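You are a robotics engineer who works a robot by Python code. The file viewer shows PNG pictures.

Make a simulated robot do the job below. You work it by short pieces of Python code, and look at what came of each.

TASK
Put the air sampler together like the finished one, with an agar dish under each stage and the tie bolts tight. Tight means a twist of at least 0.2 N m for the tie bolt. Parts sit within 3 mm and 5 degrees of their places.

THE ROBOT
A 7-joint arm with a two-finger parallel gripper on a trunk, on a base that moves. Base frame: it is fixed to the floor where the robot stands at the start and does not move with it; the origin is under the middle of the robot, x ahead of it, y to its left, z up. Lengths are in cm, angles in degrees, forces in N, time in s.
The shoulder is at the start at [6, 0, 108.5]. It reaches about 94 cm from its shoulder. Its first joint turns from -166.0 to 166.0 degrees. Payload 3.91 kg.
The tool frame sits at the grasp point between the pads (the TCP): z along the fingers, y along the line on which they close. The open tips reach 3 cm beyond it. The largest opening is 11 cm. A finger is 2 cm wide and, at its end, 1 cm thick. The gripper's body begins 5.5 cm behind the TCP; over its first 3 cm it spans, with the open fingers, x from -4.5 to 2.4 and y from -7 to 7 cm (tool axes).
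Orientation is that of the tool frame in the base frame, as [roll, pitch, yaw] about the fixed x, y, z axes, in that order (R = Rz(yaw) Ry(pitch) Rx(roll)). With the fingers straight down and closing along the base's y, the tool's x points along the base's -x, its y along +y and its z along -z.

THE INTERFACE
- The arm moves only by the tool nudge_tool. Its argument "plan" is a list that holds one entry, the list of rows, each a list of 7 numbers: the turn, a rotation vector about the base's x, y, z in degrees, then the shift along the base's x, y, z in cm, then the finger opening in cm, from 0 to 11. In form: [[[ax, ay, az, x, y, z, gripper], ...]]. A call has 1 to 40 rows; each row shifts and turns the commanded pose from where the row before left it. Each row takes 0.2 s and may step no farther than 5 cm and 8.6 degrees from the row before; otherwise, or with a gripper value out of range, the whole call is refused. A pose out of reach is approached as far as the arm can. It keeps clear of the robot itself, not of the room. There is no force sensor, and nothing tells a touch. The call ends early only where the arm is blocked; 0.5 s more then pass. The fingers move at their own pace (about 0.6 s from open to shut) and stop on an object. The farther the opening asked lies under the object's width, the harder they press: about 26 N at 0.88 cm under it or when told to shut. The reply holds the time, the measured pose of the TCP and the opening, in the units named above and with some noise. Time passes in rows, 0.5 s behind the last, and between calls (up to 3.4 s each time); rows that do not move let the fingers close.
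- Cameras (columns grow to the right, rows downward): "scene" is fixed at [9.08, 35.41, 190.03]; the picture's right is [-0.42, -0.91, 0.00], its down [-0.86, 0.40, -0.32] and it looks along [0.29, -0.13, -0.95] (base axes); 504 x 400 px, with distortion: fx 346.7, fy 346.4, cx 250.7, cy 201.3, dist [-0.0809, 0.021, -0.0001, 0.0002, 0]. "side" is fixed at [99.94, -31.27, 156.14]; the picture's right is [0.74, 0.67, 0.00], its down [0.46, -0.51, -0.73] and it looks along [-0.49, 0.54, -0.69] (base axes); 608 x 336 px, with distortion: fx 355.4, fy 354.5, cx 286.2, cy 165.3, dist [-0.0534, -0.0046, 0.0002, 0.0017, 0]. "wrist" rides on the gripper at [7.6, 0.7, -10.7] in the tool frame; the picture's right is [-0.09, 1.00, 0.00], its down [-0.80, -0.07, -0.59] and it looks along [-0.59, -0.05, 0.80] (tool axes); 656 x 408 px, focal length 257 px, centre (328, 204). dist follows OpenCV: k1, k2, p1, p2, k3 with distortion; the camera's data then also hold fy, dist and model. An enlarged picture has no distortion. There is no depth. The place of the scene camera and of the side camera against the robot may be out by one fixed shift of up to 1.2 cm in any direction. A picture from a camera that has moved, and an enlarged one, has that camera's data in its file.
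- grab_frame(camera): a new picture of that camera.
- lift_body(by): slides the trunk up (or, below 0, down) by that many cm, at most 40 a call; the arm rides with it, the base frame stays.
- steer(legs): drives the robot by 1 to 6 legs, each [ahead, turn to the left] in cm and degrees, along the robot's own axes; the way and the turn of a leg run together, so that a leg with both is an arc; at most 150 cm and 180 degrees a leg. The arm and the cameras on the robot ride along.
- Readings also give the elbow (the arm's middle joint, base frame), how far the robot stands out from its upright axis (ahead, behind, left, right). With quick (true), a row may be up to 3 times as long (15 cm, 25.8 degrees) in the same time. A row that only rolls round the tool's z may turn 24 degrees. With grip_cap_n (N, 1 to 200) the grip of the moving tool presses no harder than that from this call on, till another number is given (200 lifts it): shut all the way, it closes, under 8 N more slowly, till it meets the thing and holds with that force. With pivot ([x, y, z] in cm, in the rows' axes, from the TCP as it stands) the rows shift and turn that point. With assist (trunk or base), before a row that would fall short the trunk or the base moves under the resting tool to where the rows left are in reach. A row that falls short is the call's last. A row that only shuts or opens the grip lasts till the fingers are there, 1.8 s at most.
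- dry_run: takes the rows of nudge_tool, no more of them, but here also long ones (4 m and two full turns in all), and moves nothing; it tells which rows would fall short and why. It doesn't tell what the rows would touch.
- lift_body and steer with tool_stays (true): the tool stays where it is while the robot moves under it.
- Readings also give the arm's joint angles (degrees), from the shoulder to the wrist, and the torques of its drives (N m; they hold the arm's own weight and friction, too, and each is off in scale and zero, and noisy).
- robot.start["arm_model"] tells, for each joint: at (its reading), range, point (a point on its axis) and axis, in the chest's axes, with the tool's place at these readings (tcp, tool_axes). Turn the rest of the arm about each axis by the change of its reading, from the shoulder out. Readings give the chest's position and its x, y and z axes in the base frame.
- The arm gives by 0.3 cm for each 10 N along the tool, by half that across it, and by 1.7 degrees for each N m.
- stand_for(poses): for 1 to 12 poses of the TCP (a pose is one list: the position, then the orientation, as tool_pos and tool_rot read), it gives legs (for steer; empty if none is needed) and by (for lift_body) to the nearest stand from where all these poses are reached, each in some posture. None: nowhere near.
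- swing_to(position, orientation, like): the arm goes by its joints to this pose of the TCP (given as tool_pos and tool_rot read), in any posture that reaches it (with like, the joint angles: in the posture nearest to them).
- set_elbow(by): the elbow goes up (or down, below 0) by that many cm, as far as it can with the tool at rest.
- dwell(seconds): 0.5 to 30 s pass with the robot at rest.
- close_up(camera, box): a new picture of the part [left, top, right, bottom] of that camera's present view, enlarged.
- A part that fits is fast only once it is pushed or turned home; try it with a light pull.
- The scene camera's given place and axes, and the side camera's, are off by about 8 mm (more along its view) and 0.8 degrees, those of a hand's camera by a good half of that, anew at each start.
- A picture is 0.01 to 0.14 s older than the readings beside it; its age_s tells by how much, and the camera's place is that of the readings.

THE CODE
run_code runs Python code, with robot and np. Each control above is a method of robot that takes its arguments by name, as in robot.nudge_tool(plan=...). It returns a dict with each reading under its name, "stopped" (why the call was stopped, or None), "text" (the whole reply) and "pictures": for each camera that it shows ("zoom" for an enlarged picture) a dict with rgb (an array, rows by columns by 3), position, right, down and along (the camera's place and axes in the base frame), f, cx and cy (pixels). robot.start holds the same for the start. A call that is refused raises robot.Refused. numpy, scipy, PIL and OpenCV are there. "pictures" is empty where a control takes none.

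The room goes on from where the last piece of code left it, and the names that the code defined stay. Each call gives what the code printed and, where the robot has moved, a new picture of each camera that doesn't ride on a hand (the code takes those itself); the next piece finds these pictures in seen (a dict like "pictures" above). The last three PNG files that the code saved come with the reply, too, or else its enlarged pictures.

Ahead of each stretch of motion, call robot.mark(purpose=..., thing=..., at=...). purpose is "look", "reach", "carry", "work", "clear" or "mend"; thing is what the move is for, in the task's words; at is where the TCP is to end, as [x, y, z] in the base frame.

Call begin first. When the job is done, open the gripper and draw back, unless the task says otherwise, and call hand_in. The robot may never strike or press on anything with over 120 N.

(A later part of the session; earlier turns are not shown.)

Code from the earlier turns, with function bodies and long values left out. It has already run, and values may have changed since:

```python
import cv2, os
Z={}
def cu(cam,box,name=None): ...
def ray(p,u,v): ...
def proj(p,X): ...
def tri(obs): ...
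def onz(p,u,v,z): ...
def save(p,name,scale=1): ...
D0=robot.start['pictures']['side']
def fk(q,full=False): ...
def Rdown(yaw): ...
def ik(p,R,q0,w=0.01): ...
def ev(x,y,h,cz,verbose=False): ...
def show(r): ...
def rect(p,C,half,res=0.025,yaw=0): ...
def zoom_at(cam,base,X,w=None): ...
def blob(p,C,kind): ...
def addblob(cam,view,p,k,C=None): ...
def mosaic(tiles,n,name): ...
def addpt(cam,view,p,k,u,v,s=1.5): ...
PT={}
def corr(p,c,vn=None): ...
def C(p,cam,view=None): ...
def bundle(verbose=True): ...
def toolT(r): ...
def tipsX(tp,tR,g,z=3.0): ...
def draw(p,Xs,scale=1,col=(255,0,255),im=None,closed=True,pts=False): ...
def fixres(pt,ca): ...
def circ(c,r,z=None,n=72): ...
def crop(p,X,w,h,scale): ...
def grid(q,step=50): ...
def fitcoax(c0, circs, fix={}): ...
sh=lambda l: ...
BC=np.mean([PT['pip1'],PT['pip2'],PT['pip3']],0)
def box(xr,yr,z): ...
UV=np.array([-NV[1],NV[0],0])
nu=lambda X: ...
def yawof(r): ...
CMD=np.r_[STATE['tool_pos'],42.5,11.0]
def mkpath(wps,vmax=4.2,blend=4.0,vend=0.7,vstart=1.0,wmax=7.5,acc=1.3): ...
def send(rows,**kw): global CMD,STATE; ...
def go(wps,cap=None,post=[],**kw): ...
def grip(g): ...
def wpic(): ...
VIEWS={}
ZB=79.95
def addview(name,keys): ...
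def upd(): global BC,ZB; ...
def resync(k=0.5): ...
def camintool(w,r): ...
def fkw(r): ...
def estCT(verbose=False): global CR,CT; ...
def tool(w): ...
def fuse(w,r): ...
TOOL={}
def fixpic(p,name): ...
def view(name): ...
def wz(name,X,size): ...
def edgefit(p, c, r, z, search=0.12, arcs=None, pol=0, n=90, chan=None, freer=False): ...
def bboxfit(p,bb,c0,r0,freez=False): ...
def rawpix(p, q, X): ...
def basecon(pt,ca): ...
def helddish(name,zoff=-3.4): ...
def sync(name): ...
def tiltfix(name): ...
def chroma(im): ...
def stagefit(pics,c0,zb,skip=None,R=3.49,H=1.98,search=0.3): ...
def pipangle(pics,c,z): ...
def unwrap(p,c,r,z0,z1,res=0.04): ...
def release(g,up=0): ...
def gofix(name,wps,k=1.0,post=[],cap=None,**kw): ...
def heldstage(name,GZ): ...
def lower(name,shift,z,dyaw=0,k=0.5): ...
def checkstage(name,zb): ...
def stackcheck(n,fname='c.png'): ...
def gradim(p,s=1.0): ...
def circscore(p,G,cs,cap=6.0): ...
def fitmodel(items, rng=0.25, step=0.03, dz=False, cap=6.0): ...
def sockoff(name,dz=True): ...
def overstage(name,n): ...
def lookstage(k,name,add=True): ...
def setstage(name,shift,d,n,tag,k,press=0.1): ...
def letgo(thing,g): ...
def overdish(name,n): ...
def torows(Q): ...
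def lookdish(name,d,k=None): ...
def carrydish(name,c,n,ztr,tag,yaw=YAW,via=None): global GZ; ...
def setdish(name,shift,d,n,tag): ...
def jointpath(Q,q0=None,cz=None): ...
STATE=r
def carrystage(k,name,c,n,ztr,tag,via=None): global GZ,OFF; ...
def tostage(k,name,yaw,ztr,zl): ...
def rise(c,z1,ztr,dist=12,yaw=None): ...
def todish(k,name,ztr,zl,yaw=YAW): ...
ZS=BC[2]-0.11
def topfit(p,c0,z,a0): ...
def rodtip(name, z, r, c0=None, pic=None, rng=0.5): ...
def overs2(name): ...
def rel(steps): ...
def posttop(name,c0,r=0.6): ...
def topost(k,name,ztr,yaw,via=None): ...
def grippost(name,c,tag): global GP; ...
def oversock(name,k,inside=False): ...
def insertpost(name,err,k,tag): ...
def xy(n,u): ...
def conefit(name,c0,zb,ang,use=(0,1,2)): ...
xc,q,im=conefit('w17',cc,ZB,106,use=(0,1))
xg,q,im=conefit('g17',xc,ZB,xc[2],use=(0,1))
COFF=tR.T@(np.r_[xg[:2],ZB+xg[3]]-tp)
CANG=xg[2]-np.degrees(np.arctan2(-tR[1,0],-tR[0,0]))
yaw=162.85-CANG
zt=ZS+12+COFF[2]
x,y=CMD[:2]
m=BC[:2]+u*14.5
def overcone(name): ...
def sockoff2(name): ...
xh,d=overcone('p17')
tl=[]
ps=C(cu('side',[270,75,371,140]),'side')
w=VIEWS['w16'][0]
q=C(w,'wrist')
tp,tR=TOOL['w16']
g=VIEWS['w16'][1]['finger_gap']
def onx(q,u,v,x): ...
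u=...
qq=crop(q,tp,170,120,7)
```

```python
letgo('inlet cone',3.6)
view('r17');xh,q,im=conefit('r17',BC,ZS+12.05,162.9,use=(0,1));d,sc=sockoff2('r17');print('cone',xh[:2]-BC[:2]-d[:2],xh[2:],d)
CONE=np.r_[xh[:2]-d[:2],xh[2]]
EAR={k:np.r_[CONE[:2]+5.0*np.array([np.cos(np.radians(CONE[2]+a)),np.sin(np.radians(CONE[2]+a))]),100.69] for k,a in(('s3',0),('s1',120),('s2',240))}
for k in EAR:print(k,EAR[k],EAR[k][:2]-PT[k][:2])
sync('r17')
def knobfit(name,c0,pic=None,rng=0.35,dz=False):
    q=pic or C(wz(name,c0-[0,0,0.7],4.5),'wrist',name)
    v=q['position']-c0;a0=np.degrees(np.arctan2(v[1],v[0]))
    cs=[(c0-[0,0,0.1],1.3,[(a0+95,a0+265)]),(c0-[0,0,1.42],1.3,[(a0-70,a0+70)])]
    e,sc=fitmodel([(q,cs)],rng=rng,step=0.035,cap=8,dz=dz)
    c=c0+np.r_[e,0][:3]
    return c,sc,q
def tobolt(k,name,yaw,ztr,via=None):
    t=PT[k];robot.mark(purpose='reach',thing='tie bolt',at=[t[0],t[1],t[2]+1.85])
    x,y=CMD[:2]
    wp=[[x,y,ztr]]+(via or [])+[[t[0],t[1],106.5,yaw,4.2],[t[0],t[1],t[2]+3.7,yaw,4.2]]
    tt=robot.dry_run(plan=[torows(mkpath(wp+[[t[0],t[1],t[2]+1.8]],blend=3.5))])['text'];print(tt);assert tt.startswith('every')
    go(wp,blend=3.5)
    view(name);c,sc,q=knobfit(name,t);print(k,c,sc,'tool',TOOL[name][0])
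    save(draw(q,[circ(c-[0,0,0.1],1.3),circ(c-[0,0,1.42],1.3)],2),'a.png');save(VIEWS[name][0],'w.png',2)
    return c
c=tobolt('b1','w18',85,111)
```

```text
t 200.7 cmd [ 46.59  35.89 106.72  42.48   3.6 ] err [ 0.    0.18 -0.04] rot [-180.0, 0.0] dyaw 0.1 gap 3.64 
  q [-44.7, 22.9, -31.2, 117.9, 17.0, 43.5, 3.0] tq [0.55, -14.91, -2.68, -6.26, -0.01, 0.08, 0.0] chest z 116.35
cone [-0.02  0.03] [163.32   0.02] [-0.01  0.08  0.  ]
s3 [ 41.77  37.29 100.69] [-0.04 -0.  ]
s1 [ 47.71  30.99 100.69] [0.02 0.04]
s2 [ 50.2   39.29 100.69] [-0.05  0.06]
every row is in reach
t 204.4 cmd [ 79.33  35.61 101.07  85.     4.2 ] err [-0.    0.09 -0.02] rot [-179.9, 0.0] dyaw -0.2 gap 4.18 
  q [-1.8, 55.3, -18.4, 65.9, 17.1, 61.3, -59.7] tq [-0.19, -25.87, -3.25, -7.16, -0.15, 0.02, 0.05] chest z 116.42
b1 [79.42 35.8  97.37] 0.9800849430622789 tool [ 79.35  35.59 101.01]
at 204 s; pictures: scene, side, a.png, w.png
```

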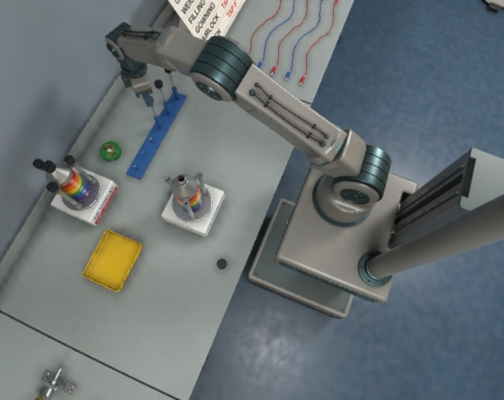

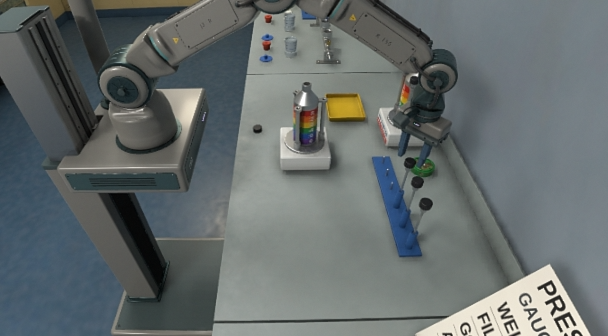

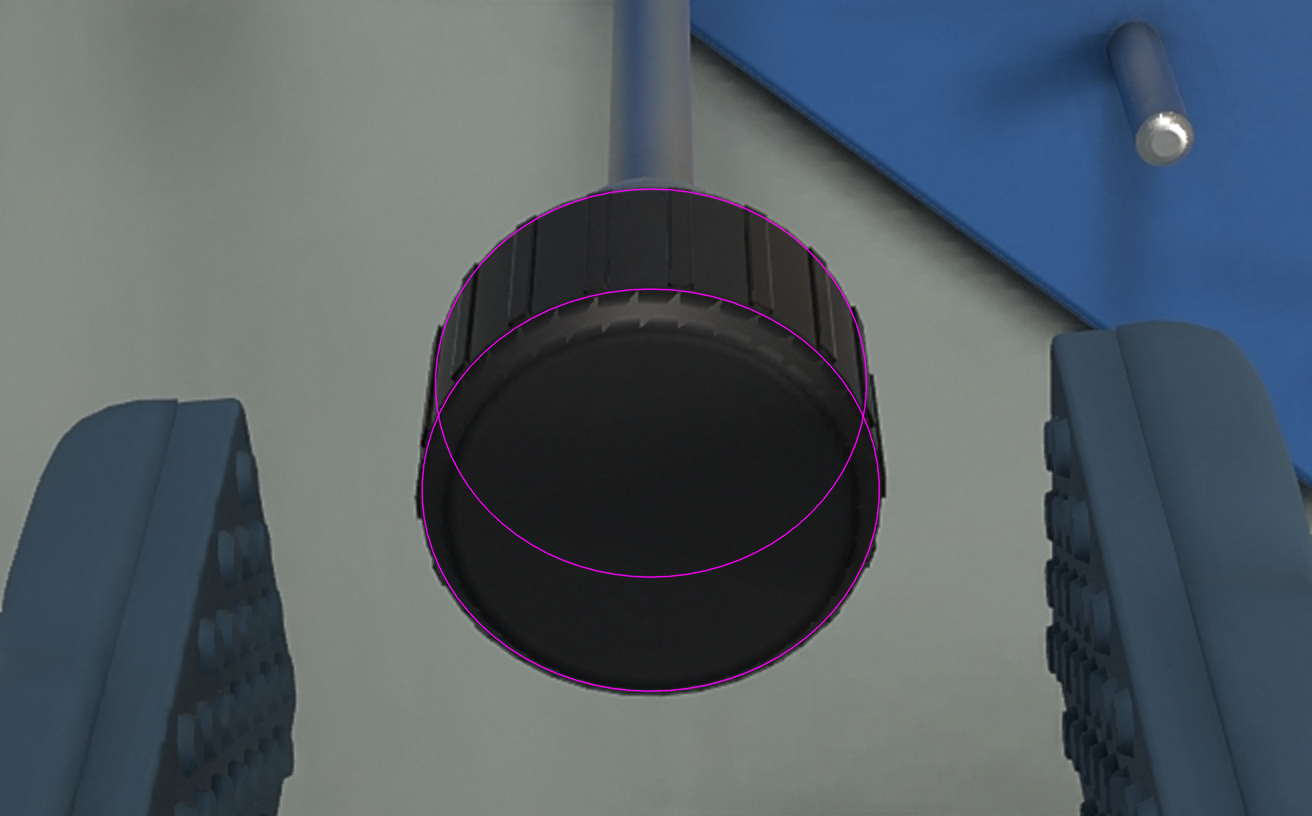

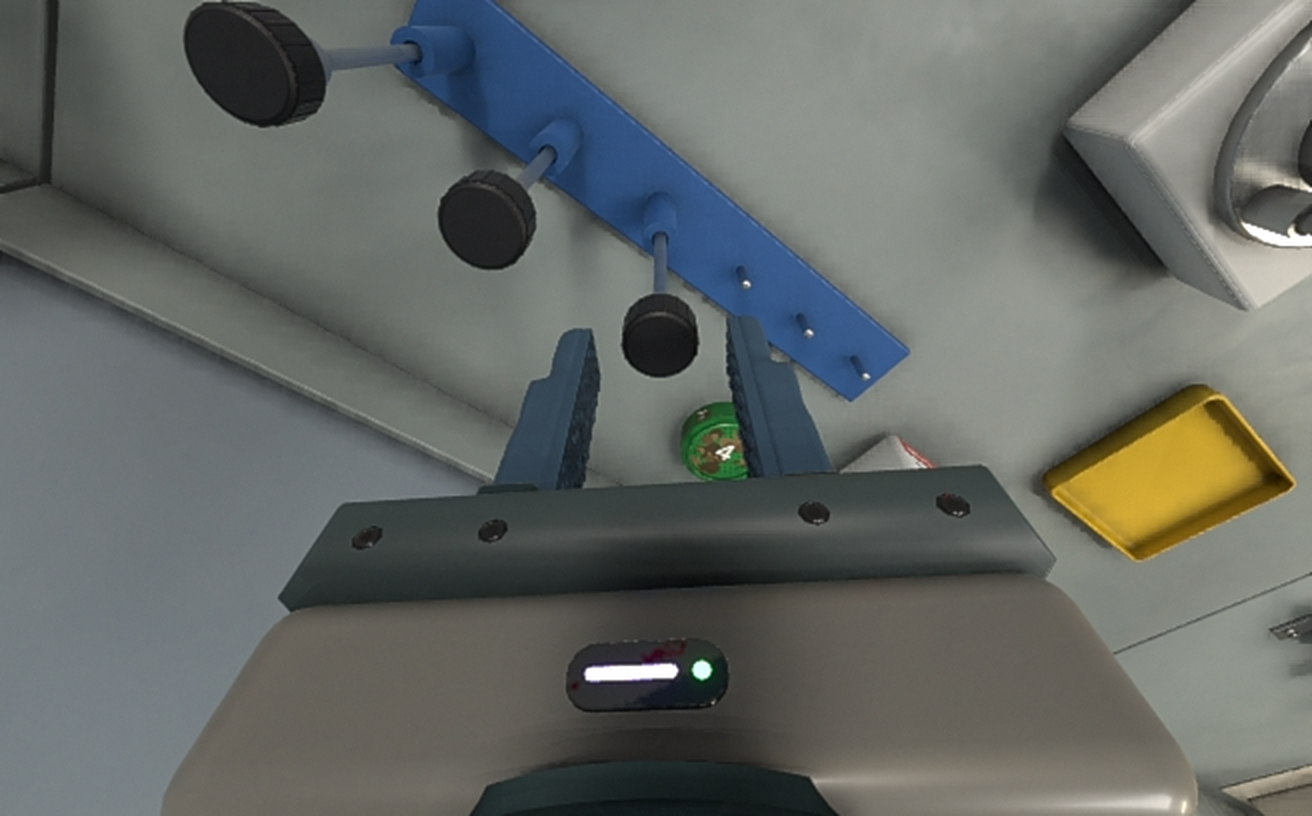

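```python
for k in('b1','b2'):
    qa=C(Z['w16',k],'wrist');qb=C(wz('w18',PT[k]-[0,0,0.7],4.5),'wrist')
    for z in(97.3,97.5,97.7):
        c0=np.r_[PT[k][:2],z]
        a=knobfit(None,c0,pic=qa);b=knobfit(None,c0,pic=qb);print(k,z,a[0],round(a[1],2),b[0],round(b[1],2),(a[0]-b[0])[:2])
    print(k,'free z',knobfit(None,np.r_[PT[k][:2],97.5],pic=qb,dz=True)[:2],knobfit(None,np.r_[PT[k][:2],97.5],pic=qa,dz=True)[:2])
```

```text
b1 97.3 [79.71 35.73 97.3 ] 0.58 [79.43 35.83 97.3 ] 0.95 [ 0.28 -0.11]
b1 97.5 [79.56 35.73 97.5 ] 0.93 [79.41 35.73 97.5 ] 1.0 [0.15 0.  ]
b1 97.7 [79.36 35.74 97.7 ] 1.0 [79.39 35.63 97.7 ] 1.0 [-0.03  0.1 ]
b1 free z (array([79.4 , 35.69, 97.61]), np.float64(0.9996166940654699)) (array([79.4 , 35.74, 97.66]), np.float64(0.9991967110054579))
b2 97.3 [84.2  30.83 97.3 ] 0.54 [83.89 31.   97.3 ] 0.78 [ 0.31 -0.17]
b2 97.5 [83.98 30.91 97.5 ] 0.64 [83.85 30.94 97.5 ] 0.96 [ 0.13 -0.03]
b2 97.7 [83.75 31.   97.7 ] 0.82 [83.78 30.91 97.7 ] 0.97 [-0.03  0.09]
b2 free z (array([83.81, 30.92, 97.62]), np.float64(0.9858969619066232)) (array([83.7 , 31.02, 97.74]), np.float64(0.8311690914827081))
at 204 s; pictures: 544_zoom.png, 545_zoom.png
```

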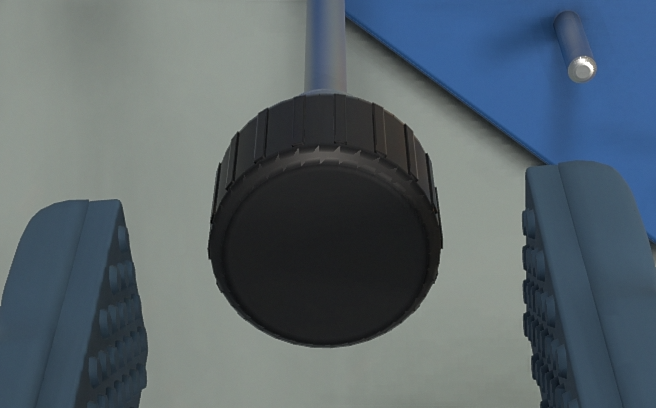

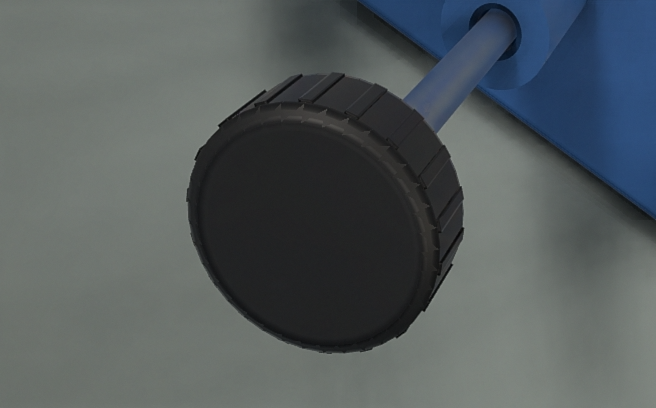

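```python
KZ=97.63
PT['b1']=np.array([79.40,35.68,KZ]);PT['b2']=np.array([83.81,30.92,KZ]);PT['b3']=np.array([88.23,26.15,KZ])
def gripbolt(name,c,tag):
    global KOFF
    gofix(name,[[c[0],c[1],KZ+1.85,None,3.5]],k=0.35,post=[grip(0),grip(0)],vmax=1.5)
    assert 2.3<STATE['finger_gap']<2.75
    view('g'+tag);tp,tR=TOOL['g'+tag]
    c,sc,q=knobheld('g'+tag,tp[2]-KZ);KOFF=tR.T@(c-tp);print('knob in hand',KOFF,sc)
def knobheld(name,dz):
    tp,tR=TOOL[name];c0=tp+tR@[0,0,dz]
    q=C(wz(name,c0-[0,0,0.7],4.5),'wrist',name);a0=CMD[3]+180
    cs=[(c0-[0,0,0.1],1.3,[(a0+125,a0+235)]),(c0-[0,0,1.42],1.3,[(a0-60,a0+60)])]
    e,sc=fitmodel([(q,cs)],rng=0.25,step=0.035,cap=8)
    return c0+np.r_[e,0],sc,q
gripbolt('w18',PT['b1'],'18')
e=EAR['s2'];LB=17.0
robot.mark(purpose='carry',thing='tie bolt',at=[e[0],e[1],103.7+1.85])
x,y=CMD[:2];zh=e[2]+LB+KOFF[2]
wp=[[x,y,110],[*xy(68.5,-9),zh+1.6,180],[e[0],e[1],zh+1.6,198],[e[0],e[1],zh+0.6]]
kw=dict(blend=2.5,vmax=3.2,vend=0.5,vstart=0.5,wmax=8.0)
Q=mkpath(wp,**kw);print(len(Q),robot.dry_run(plan=[torows(Q)[:40]])['text'])
jointpath(Q[::4])
```

```text
tilt fix [0.02 0.02 0.  ]
t 205.8 cmd [79.4  35.68 99.48 85.    0.  ] err [ 0.19  0.03 -0.04] rot [-179.9, -0.1] dyaw -0.2 gap 2.46 
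  q [-2.3, 56.8, -19.5, 65.7, 18.6, 60.3, -60.4] tq [0.11, -25.47, -3.12, -7.05, -0.11, 0.07, -0.02] chest z 116.42
knob in hand [-0.02  0.    1.9 ] 1.0418734692522744
26 every row is in reach
0 [79.4 35.7 99.5 85.   0. ] [ -2.  57. -19.  66.  19.  60. -61.] 0.0
1 [ 79.4  35.7 106.6  85.    0. ] [ -3.  52. -20.  63.  17.  68. -60.] 0.0
2 [ 74.4  36.6 112.4 105.6   0. ] [ -5.  42. -17.  71.  12.  69. -75.] 0.0
3 [ 68.   37.8 115.5 131.9   0. ] [ -8.  34. -11.  80.   7.  67. -94.] 0.0
4 [ 61.7  39.  118.6 158.1   0. ] [ -10.   27.   -5.   86.    3.   68. -112.] 0.0
5 [ 55.   39.8 121.2 184.1   0. ] [ -12.   20.    0.   91.   -0.   69. -129.] 0.0
6 [ 50.3  39.3 120.7 197.8   0. ] [ -14.   16.    4.   98.   -1.   66. -138.] 0.0
at 206 s; pictures: scene, side, 548_zoom.png
```

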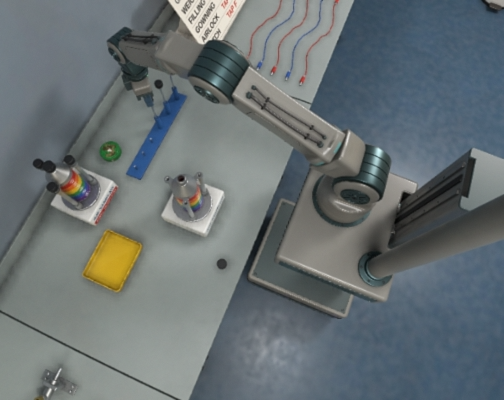

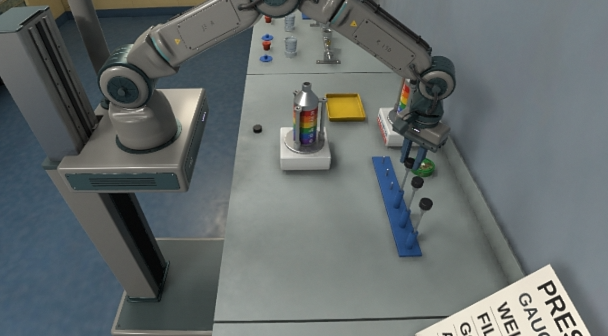

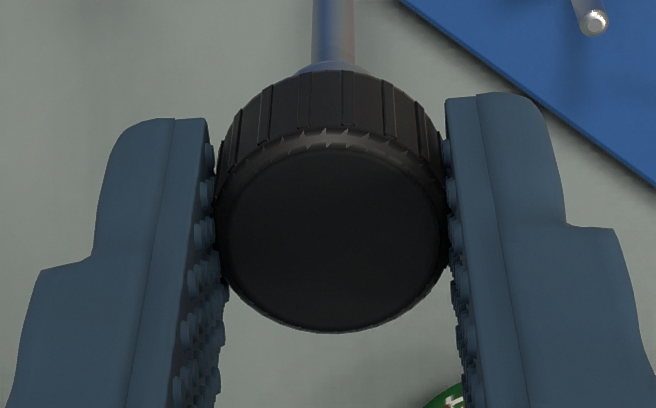

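```python
gofix('g18',wp,k=0.5,**kw)
assert 2.3<STATE['finger_gap']<2.75
def overear(name,k,r=0.29):
    view(name);tp,tR=TOOL[name];s=EAR[k]
    q=C(wz(name,s,3),'wrist',name);a0=CMD[3]+180
    an=np.degrees(np.arctan2(*(s-BC)[1::-1]))
    e,sc=fitmodel([(q,[(s,0.96,[(an-130,an+130)]),(s,0.48,[(a0-110,a0+110)])])],rng=0.4,step=0.035,cap=4)
    so=s+np.r_[e,0]
    z=tp[2]-KOFF[2]-LB+0.1
    c,sc2,_=rodtip(name,z,r,pic=q,rng=0.6)
    print('tool',tp,'ear',e,round(sc,2),'tip',c,round(sc2,2),'in hand',tR.T@(c-tp),'tip-ear',c-so)
    qq=crop(q,s,260,220,3)
    qs=C(zoom_at('side',D0,s),'side');qs=crop(qs,s,104,132,5)
    save(np.hstack([draw(qq,[circ(so,0.96),circ(c,r)]),draw(qs,[circ(s,0.96),circ(s+c-so,r)])]),'a.png')
    return c-so
err=overear('h18','s2');save(VIEWS['h18'][0],'w.png',2)
```

```text
tilt fix [0.06 0.05 0.  ]
t 211.2 cmd [ 50.2   39.29 120.19 198.     0.  ] err [-0.19 -0.08 -0.2 ] rot [179.7, 0.1] dyaw -0.2 gap 2.46 
  q [-12.4, 16.3, 5.5, 98.7, -1.9, 65.4, -136.9] tq [0.13, -15.7, -0.23, -7.95, -0.09, -0.02, 0.03] chest z 116.58
tool [ 50.06  39.26 120.13] ear [-0.05  0.08] 0.87 tip [ 50.07  39.14 101.33] 1.02 in hand [-0.   0.  18.8] tip-ear [-0.08 -0.23  0.64]
at 211 s; pictures: scene, side, a.png, w.png
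```

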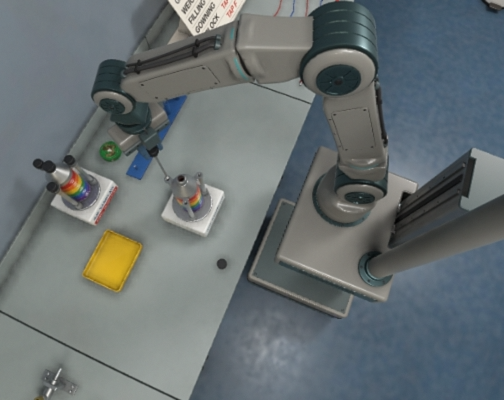

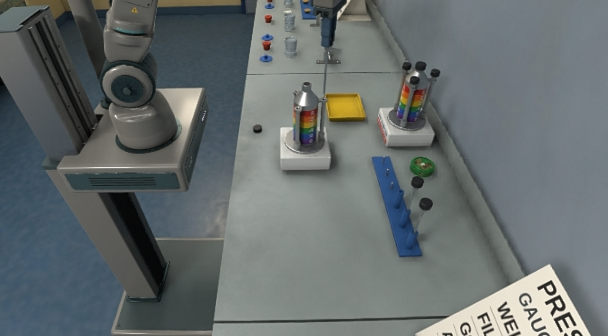

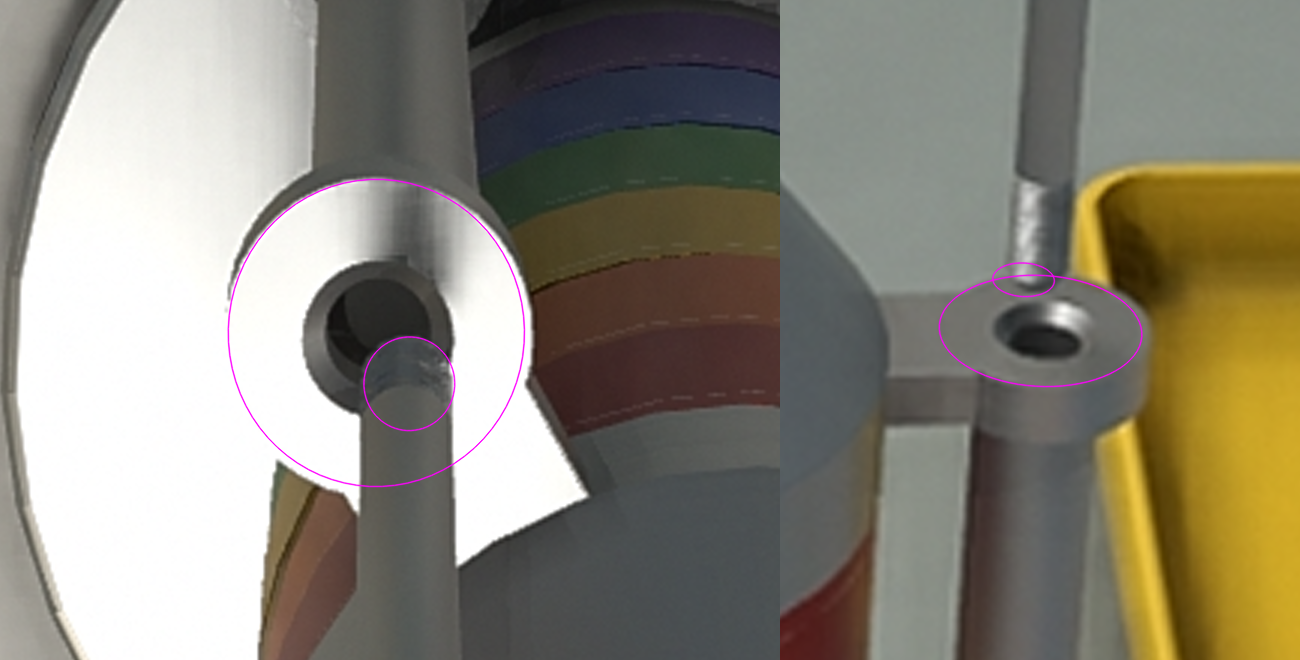

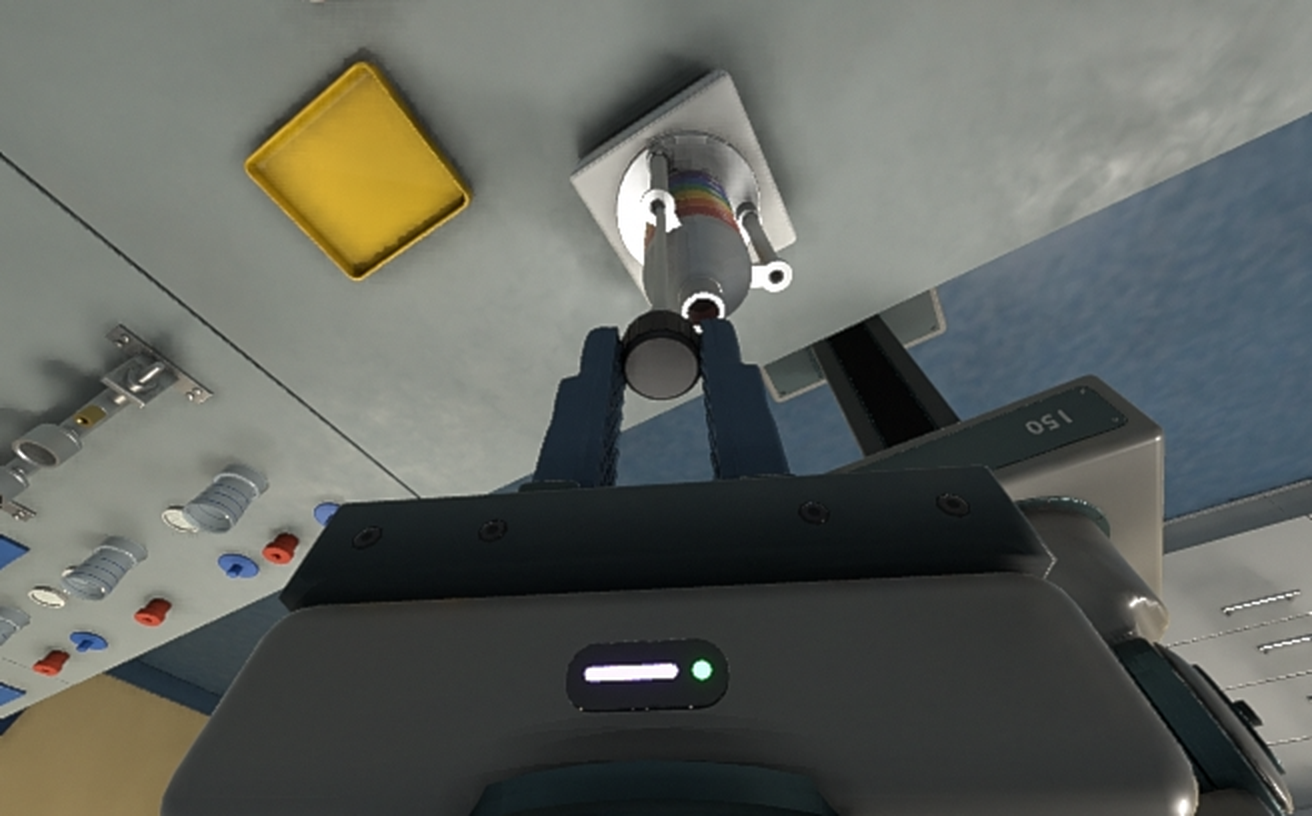

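```python
sync('h18')
rel([(0.03,0.11,-0.2),(0.02,0.09,-0.18)])
err=overear('h18b','s2')
```

```text
t 212.1 cmd [ 50.11  39.46 119.75 198.     0.  ] err [ 0.03 -0.06  0.  ] rot [179.6, 0.1] dyaw -0.3 gap 2.46 
  q [-12.4, 16.7, 5.5, 98.7, -1.9, 64.9, -136.8] tq [0.29, -15.77, -0.45, -8.72, -0.11, 0.17, 0.02] chest z 116.58
tool [ 50.15  39.47 119.8 ] ear [-0.05  0.09] 0.88 tip [ 50.75  39.53 101.01] 1.02 in hand [ 0.61  0.02 18.79] tip-ear [0.61 0.15 0.32]
at 212 s; pictures: scene, side, a.png
```

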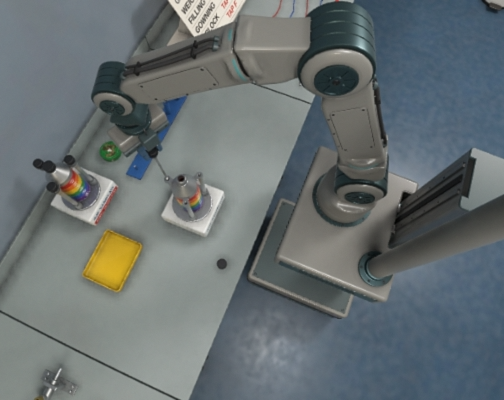

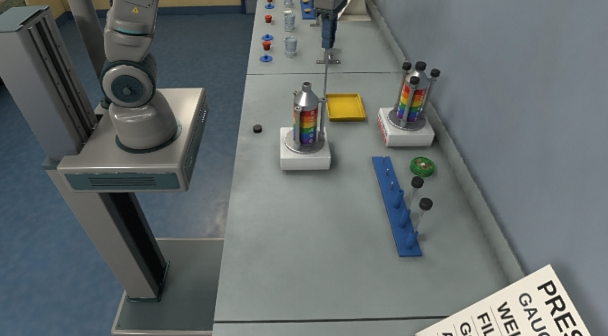

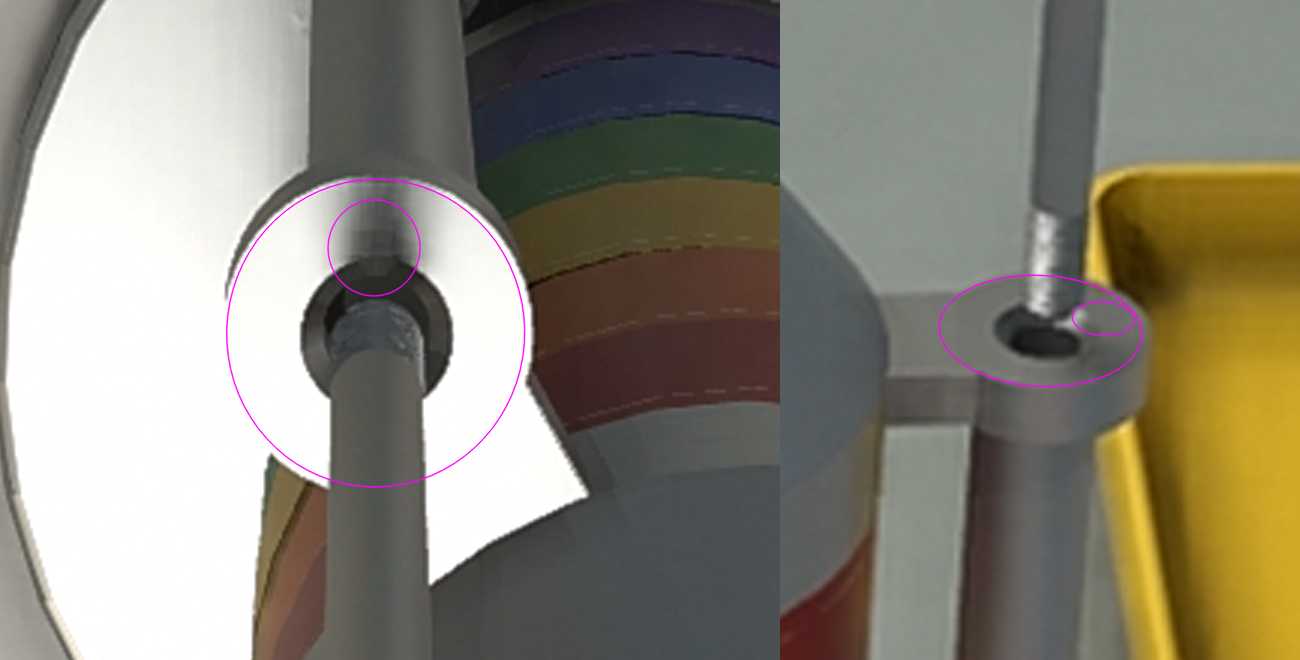

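```python
sync('h18b')
rel([(0,0,-0.3),(0,0,-0.4),(0,0,-0.5),(0,0,-0.5),(0,0,-0.5)])
def boltstate(name,k):
    view(name);tp,tR=TOOL[name]
    c,sc,q=knobheld(name,KOFF[2]);o=tR.T@(c-tp)
    print('tool',tp,'knob in hand',o,round(sc,2),'tool-axis',tp[:2]-PT[k][:2])
    qs=C(zoom_at('side',D0,np.r_[PT[k][:2],103]),'side')
    save(np.hstack([cv2.resize(np.asarray(q['rgb']).astype(np.uint8),None,fx=1.0,fy=1.0)[:400,100:556],crop(qs,np.r_[PT[k][:2],102.5],200,200,2)['rgb']]),'a.png')
boltstate('i18','s2')
```

```text
t 213.5 cmd [ 50.15  39.47 117.6  198.     0.  ] err [-0.02  0.06 -0.04] rot [179.6, 0.2] dyaw -0.3 gap 2.46 
  q [-14.1, 17.8, 3.4, 100.6, -1.4, 62.0, -137.3] tq [0.19, -16.78, -0.68, -8.06, -0.13, 0.04, 0.02] chest z 116.3
tool [ 50.19  39.48 117.54] knob in hand [-0.01  0.01  1.9 ] 0.99 tool-axis [-0.05  0.26]
at 213 s; pictures: scene, side, a.png
```

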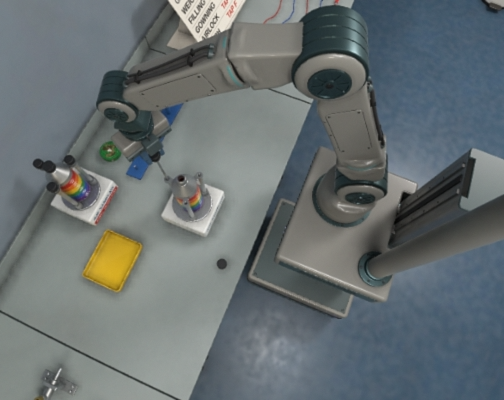

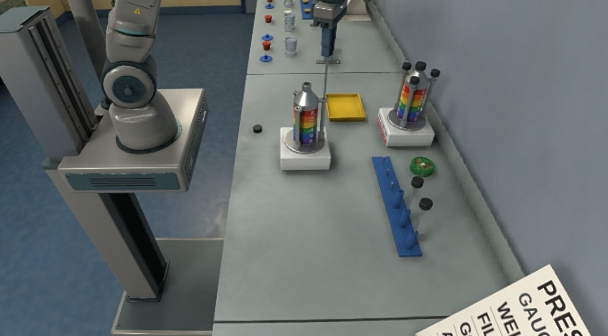

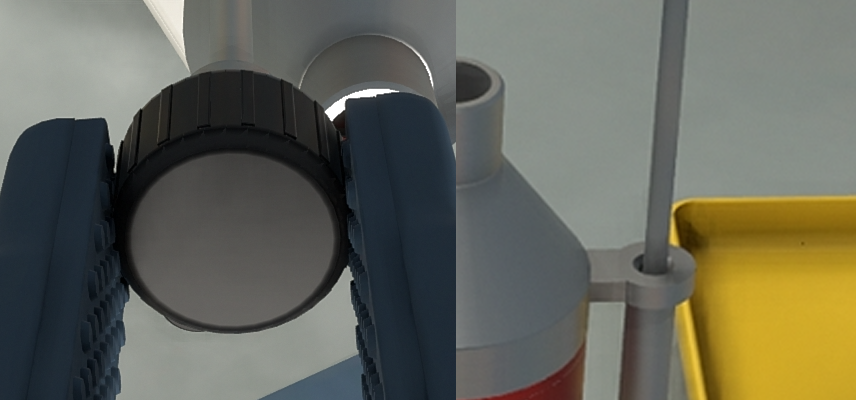

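```python
sync('i18');tf=tiltfix('i18')*0.7;print(tf)
Q=mkpath([[CMD[0]+0.02,CMD[1]-0.14,112],[CMD[0]+0.02,CMD[1]-0.14,106.6]],vmax=1.4,vend=0.4,vstart=0.6)
rows=torows(Q)
for i in range(4):rows[i][0]+=tf[0]/4;rows[i][1]+=tf[1]/4
send(rows)
boltstate('j18','s2')
```

```text
[ 0.32 -0.03  0.  ]
t 215.7 cmd [ 50.21  39.34 106.6  198.     0.  ] err [-0.05 -0.11  0.01] rot [180.0, -0.2] dyaw -0.3 gap 2.46 
  q [-13.6, 25.7, 4.0, 108.8, -2.6, 45.4, -136.2] tq [0.17, -17.32, -0.43, -7.32, -0.11, -0.07, 0.01] chest z 116.3
tool [ 50.15  39.35 106.64] knob in hand [-0.  -0.   1.9] 0.97 tool-axis [-0.09  0.13]
at 216 s; pictures: scene, side, a.png
```

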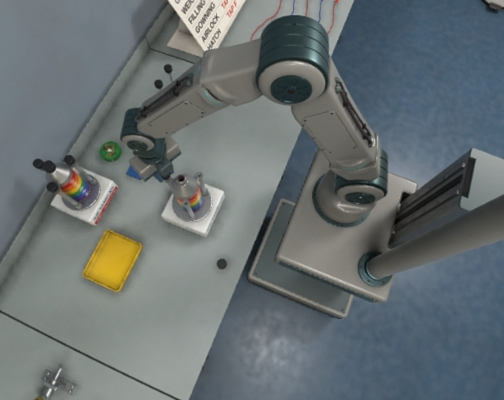

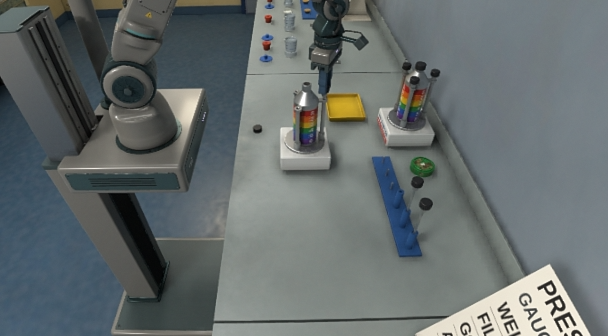

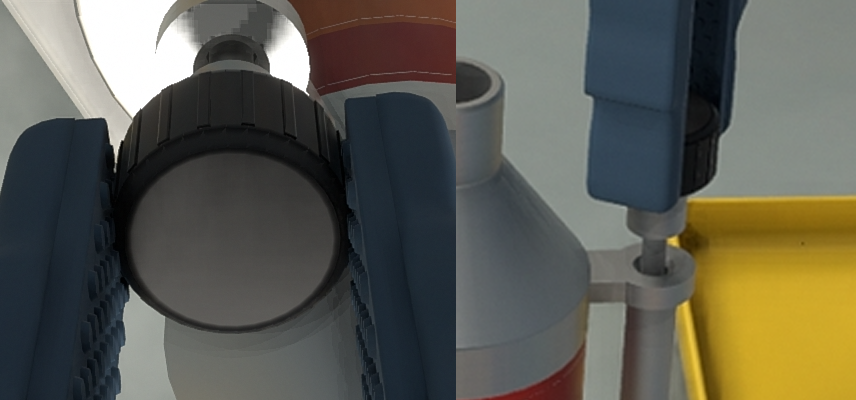

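```python
robot.mark(purpose='work',thing='tie bolt',at=[CMD[0],CMD[1],105.6])
rel([(0.01,-0.01,-0.3),(0,0,-0.25),(0,0,-0.2)])
def collar(k,fname='b.png',cam='side'):
    c=np.r_[EAR[k][:2],101.5]
    qs=C(zoom_at('side',D0,c),'side');qq=crop(qs,c,110,110,6);G=gradim(qq,3)
    v=qs['position']-c;a0=np.degrees(np.arctan2(v[1],v[0]))
    zs=np.arange(100.6,102.2,0.01)
    e,_=fitmodel([(qq,[(EAR[k],0.96,[(a0-90,a0+90)]),(EAR[k]-[0,0,0.6],0.96,[(a0-90,a0+90)])])],rng=0.12,step=0.03,cap=2)
    sc=[circscore(qq,G,[(np.r_[c[:2]+e,z],0.72,[(a0-70,a0+70)])],cap=3) for z in zs]
    z=zs[np.argmax(sc)];print('collar gap %.2f'%(z-100.69),e)
    save(np.hstack([qq['rgb'],draw(qq,[circ(c[:2]+e,0.72,z),circ(c[:2]+e,0.96,100.69)])]),fname);return z-100.69
boltstate('k18','s2');collar('s2')
```

```text
t 216.4 cmd [ 50.22  39.33 105.85 198.     0.  ] err [-0.08 -0.    0.  ] rot [180.0, -0.2] dyaw -0.3 gap 2.46 
  q [-13.6, 26.4, 4.0, 109.2, -2.7, 44.4, -136.2] tq [-0.62, -17.87, 0.56, -7.87, 0.06, -0.18, 0.09] chest z 116.3
tool [ 50.19  39.29 105.86] knob in hand [ 0.01 -0.    1.9 ] 0.82 tool-axis [-0.05  0.06]
collar gap 0.39 [ 0.12 -0.03]
at 216 s; pictures: scene, side, a.png, b.png
```

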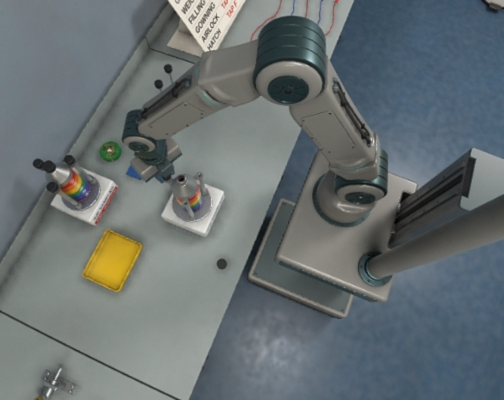

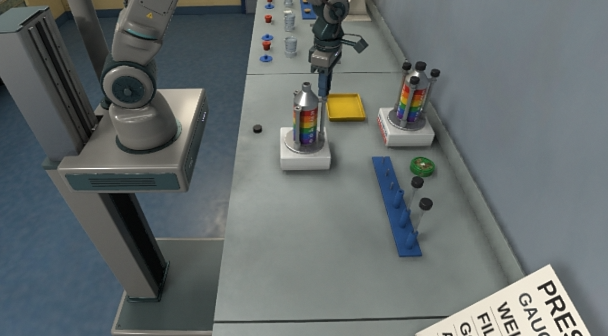

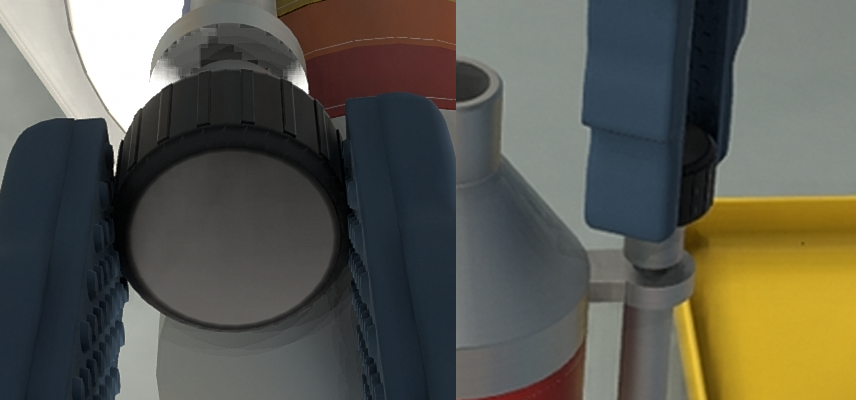

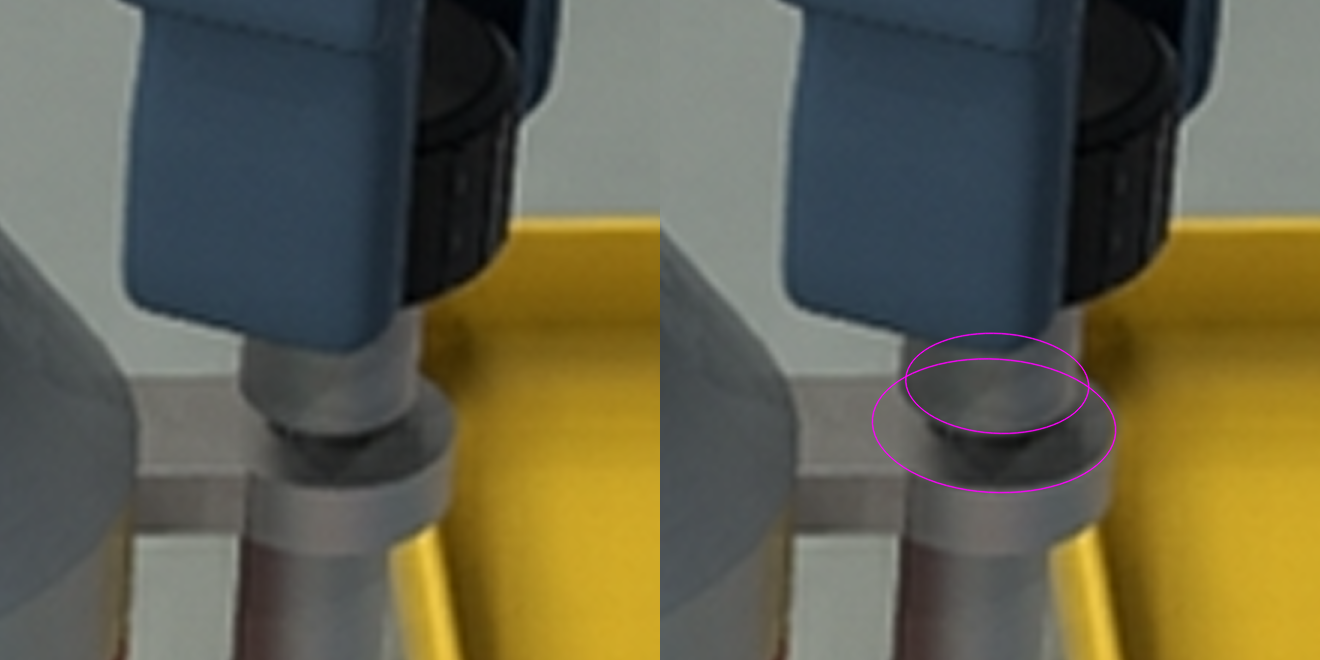

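```python
rel([(0,0,-0.12),(0,0,-0.1)])
boltstate('l18','s2');collar('s2')
```

```text
t 217.0 cmd [ 50.22  39.33 105.63 198.     0.  ] err [-0.08 -0.    0.22] rot [180.0, -0.2] dyaw -0.3 gap 2.46 
  q [-13.6, 26.5, 4.0, 109.1, -2.8, 44.4, -136.1] tq [-1.3, -14.62, 0.84, -6.41, 0.31, -0.62, 0.02] chest z 116.28
tool [ 50.16  39.29 105.84] knob in hand [ 0.01 -0.    1.9 ] 0.81 tool-axis [-0.08  0.06]
collar gap 0.39 [ 0.11 -0.04]
at 217 s; pictures: scene, side, a.png, b.png
```

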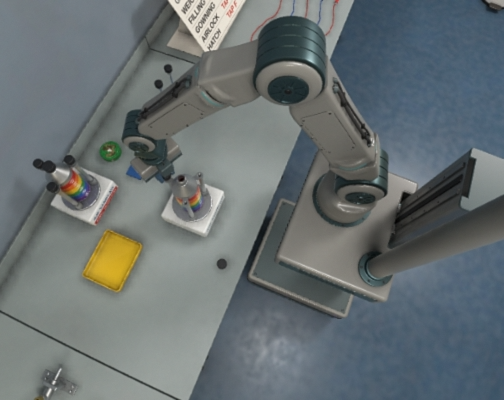

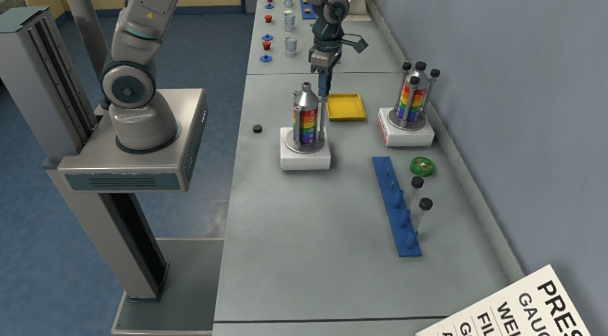

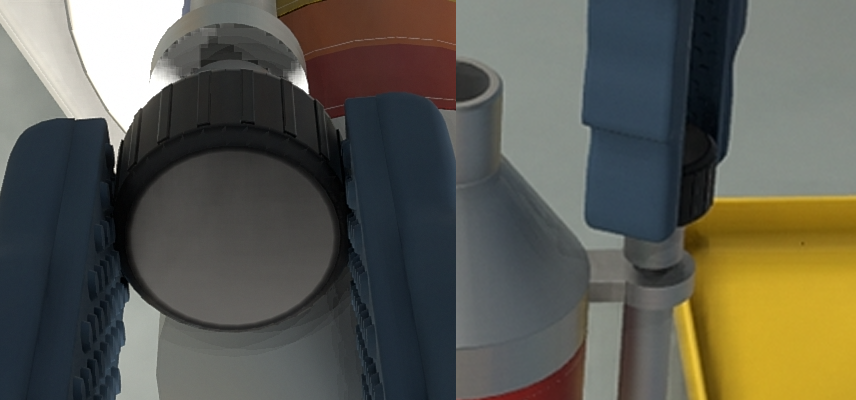

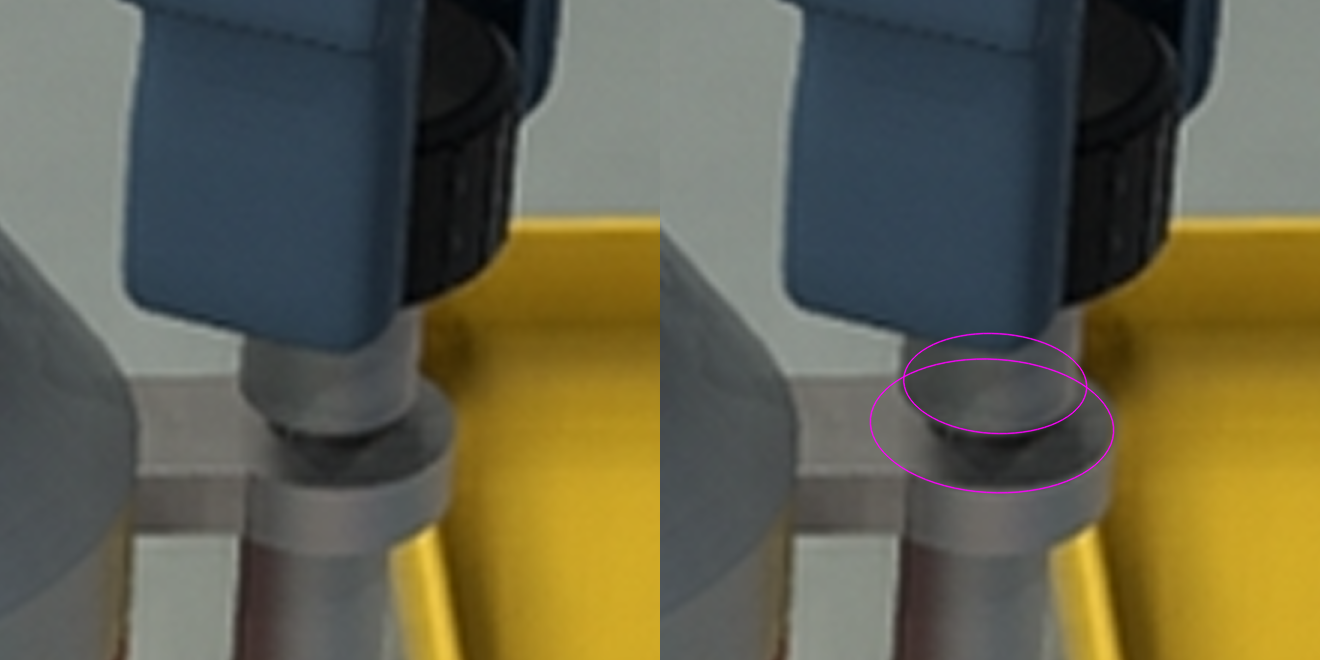

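```python
def roll(deg,step=20,g=None,pre=[],post=[]):
    g=round(float(CMD[4] if g is None else g),2)
    n=max(2,int(np.ceil(abs(deg)/step))+1);w=np.ones(n);w[0]=w[-1]=0.5;w=w/w.sum()*deg
    return send(pre+[[0,0,float(a),0,0,0,g] for a in w]+post)
sh=-0.05*UV
r=roll(-160,pre=[[0,0,-5,float(sh[0]),float(sh[1]),0.04,0]])
print(r['text'].split('joints allow')[1][:60])
boltstate('m18','s2');collar('s2')
```

```text
t 219.4 cmd [ 50.25  39.3  105.67  33.     0.  ] err [-0.06  0.05  0.14] rot [-179.9, 0.0] dyaw 0.2 gap 2.46 
  q [-44.6, 31.0, -35.9, 109.0, 24.0, 47.6, 5.3] tq [-0.39, -14.2, -3.0, -4.3, -0.02, 0.44, 0.0] chest z 116.42
 a turn about the tool's z of: [200.0, -250.0]
trunk travel 
tool [ 50.11  39.25 105.86] knob in hand [0.  0.  1.9] 0.93 tool-axis [-0.13  0.02]
collar gap 0.35 [ 0.11 -0.04]
at 219 s; pictures: scene, side, a.png, b.png
```

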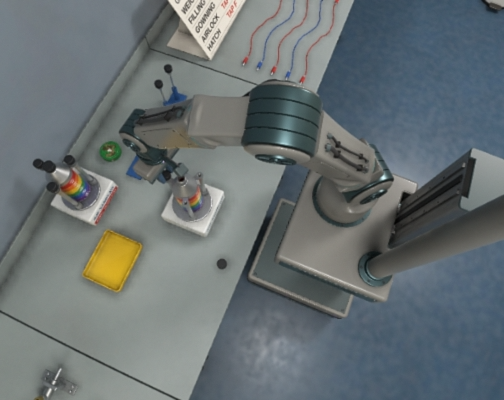

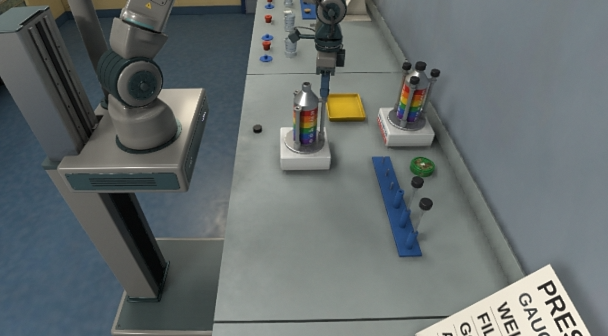

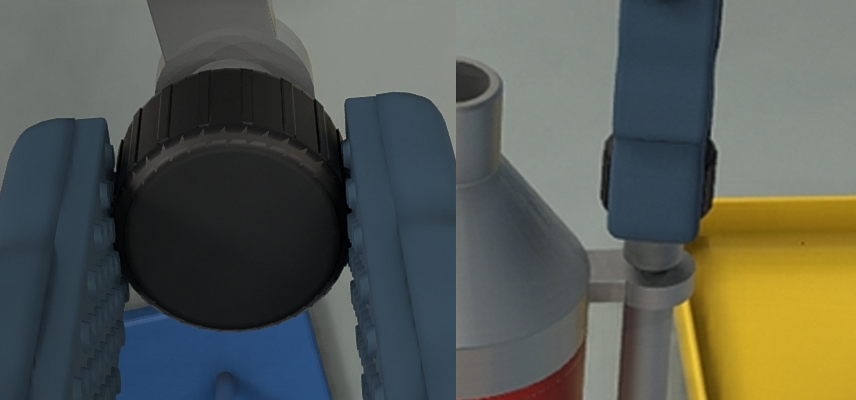

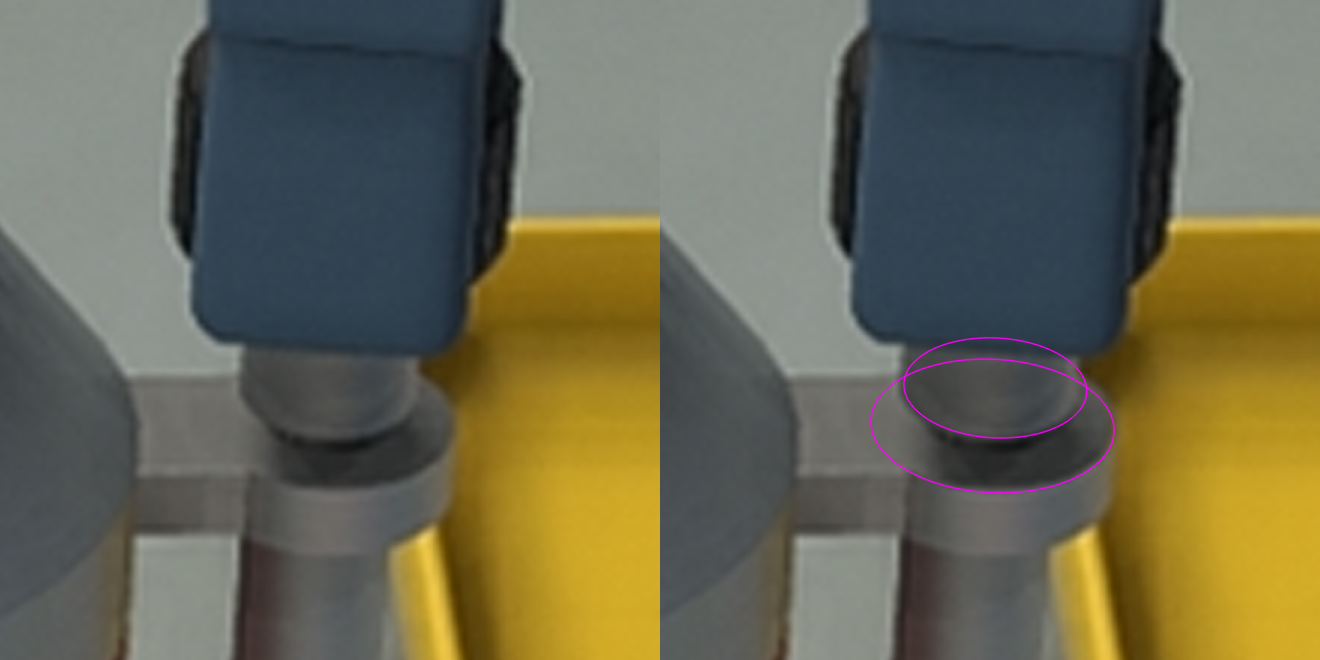

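```python
print(robot.dry_run(plan=[[[0,0,-20,0,0,0,0]]*9])['text'])
r=roll(-175)
print(r['text'].split('joints allow')[1][:60],r['elbow'])
boltstate('n18','s2');collar('s2')
```

```text
every row is in reach
t 221.7 cmd [  50.25   39.3   105.67 -142.      0.  ] err [-0.09 -0.07  0.17] rot [-179.9, -0.1] dyaw 0.1 gap 2.46 
  q [-66.6, 51.5, -72.9, 109.2, 55.7, 65.0, 155.6] tq [-0.04, -16.01, -7.59, -4.44, 0.05, 0.08, 0.02] chest z 116.4
 a turn about the tool's z of: [20.0, -360.0]
trunk travel l [19.41, 28.31, 139.27]
tool [ 50.1   39.19 105.84] knob in hand [-0.    0.01  1.9 ] 0.71 tool-axis [-0.14 -0.03]
collar gap 0.30 [ 0.09 -0.06]
at 222 s; pictures: scene, side, a.png, b.png
```

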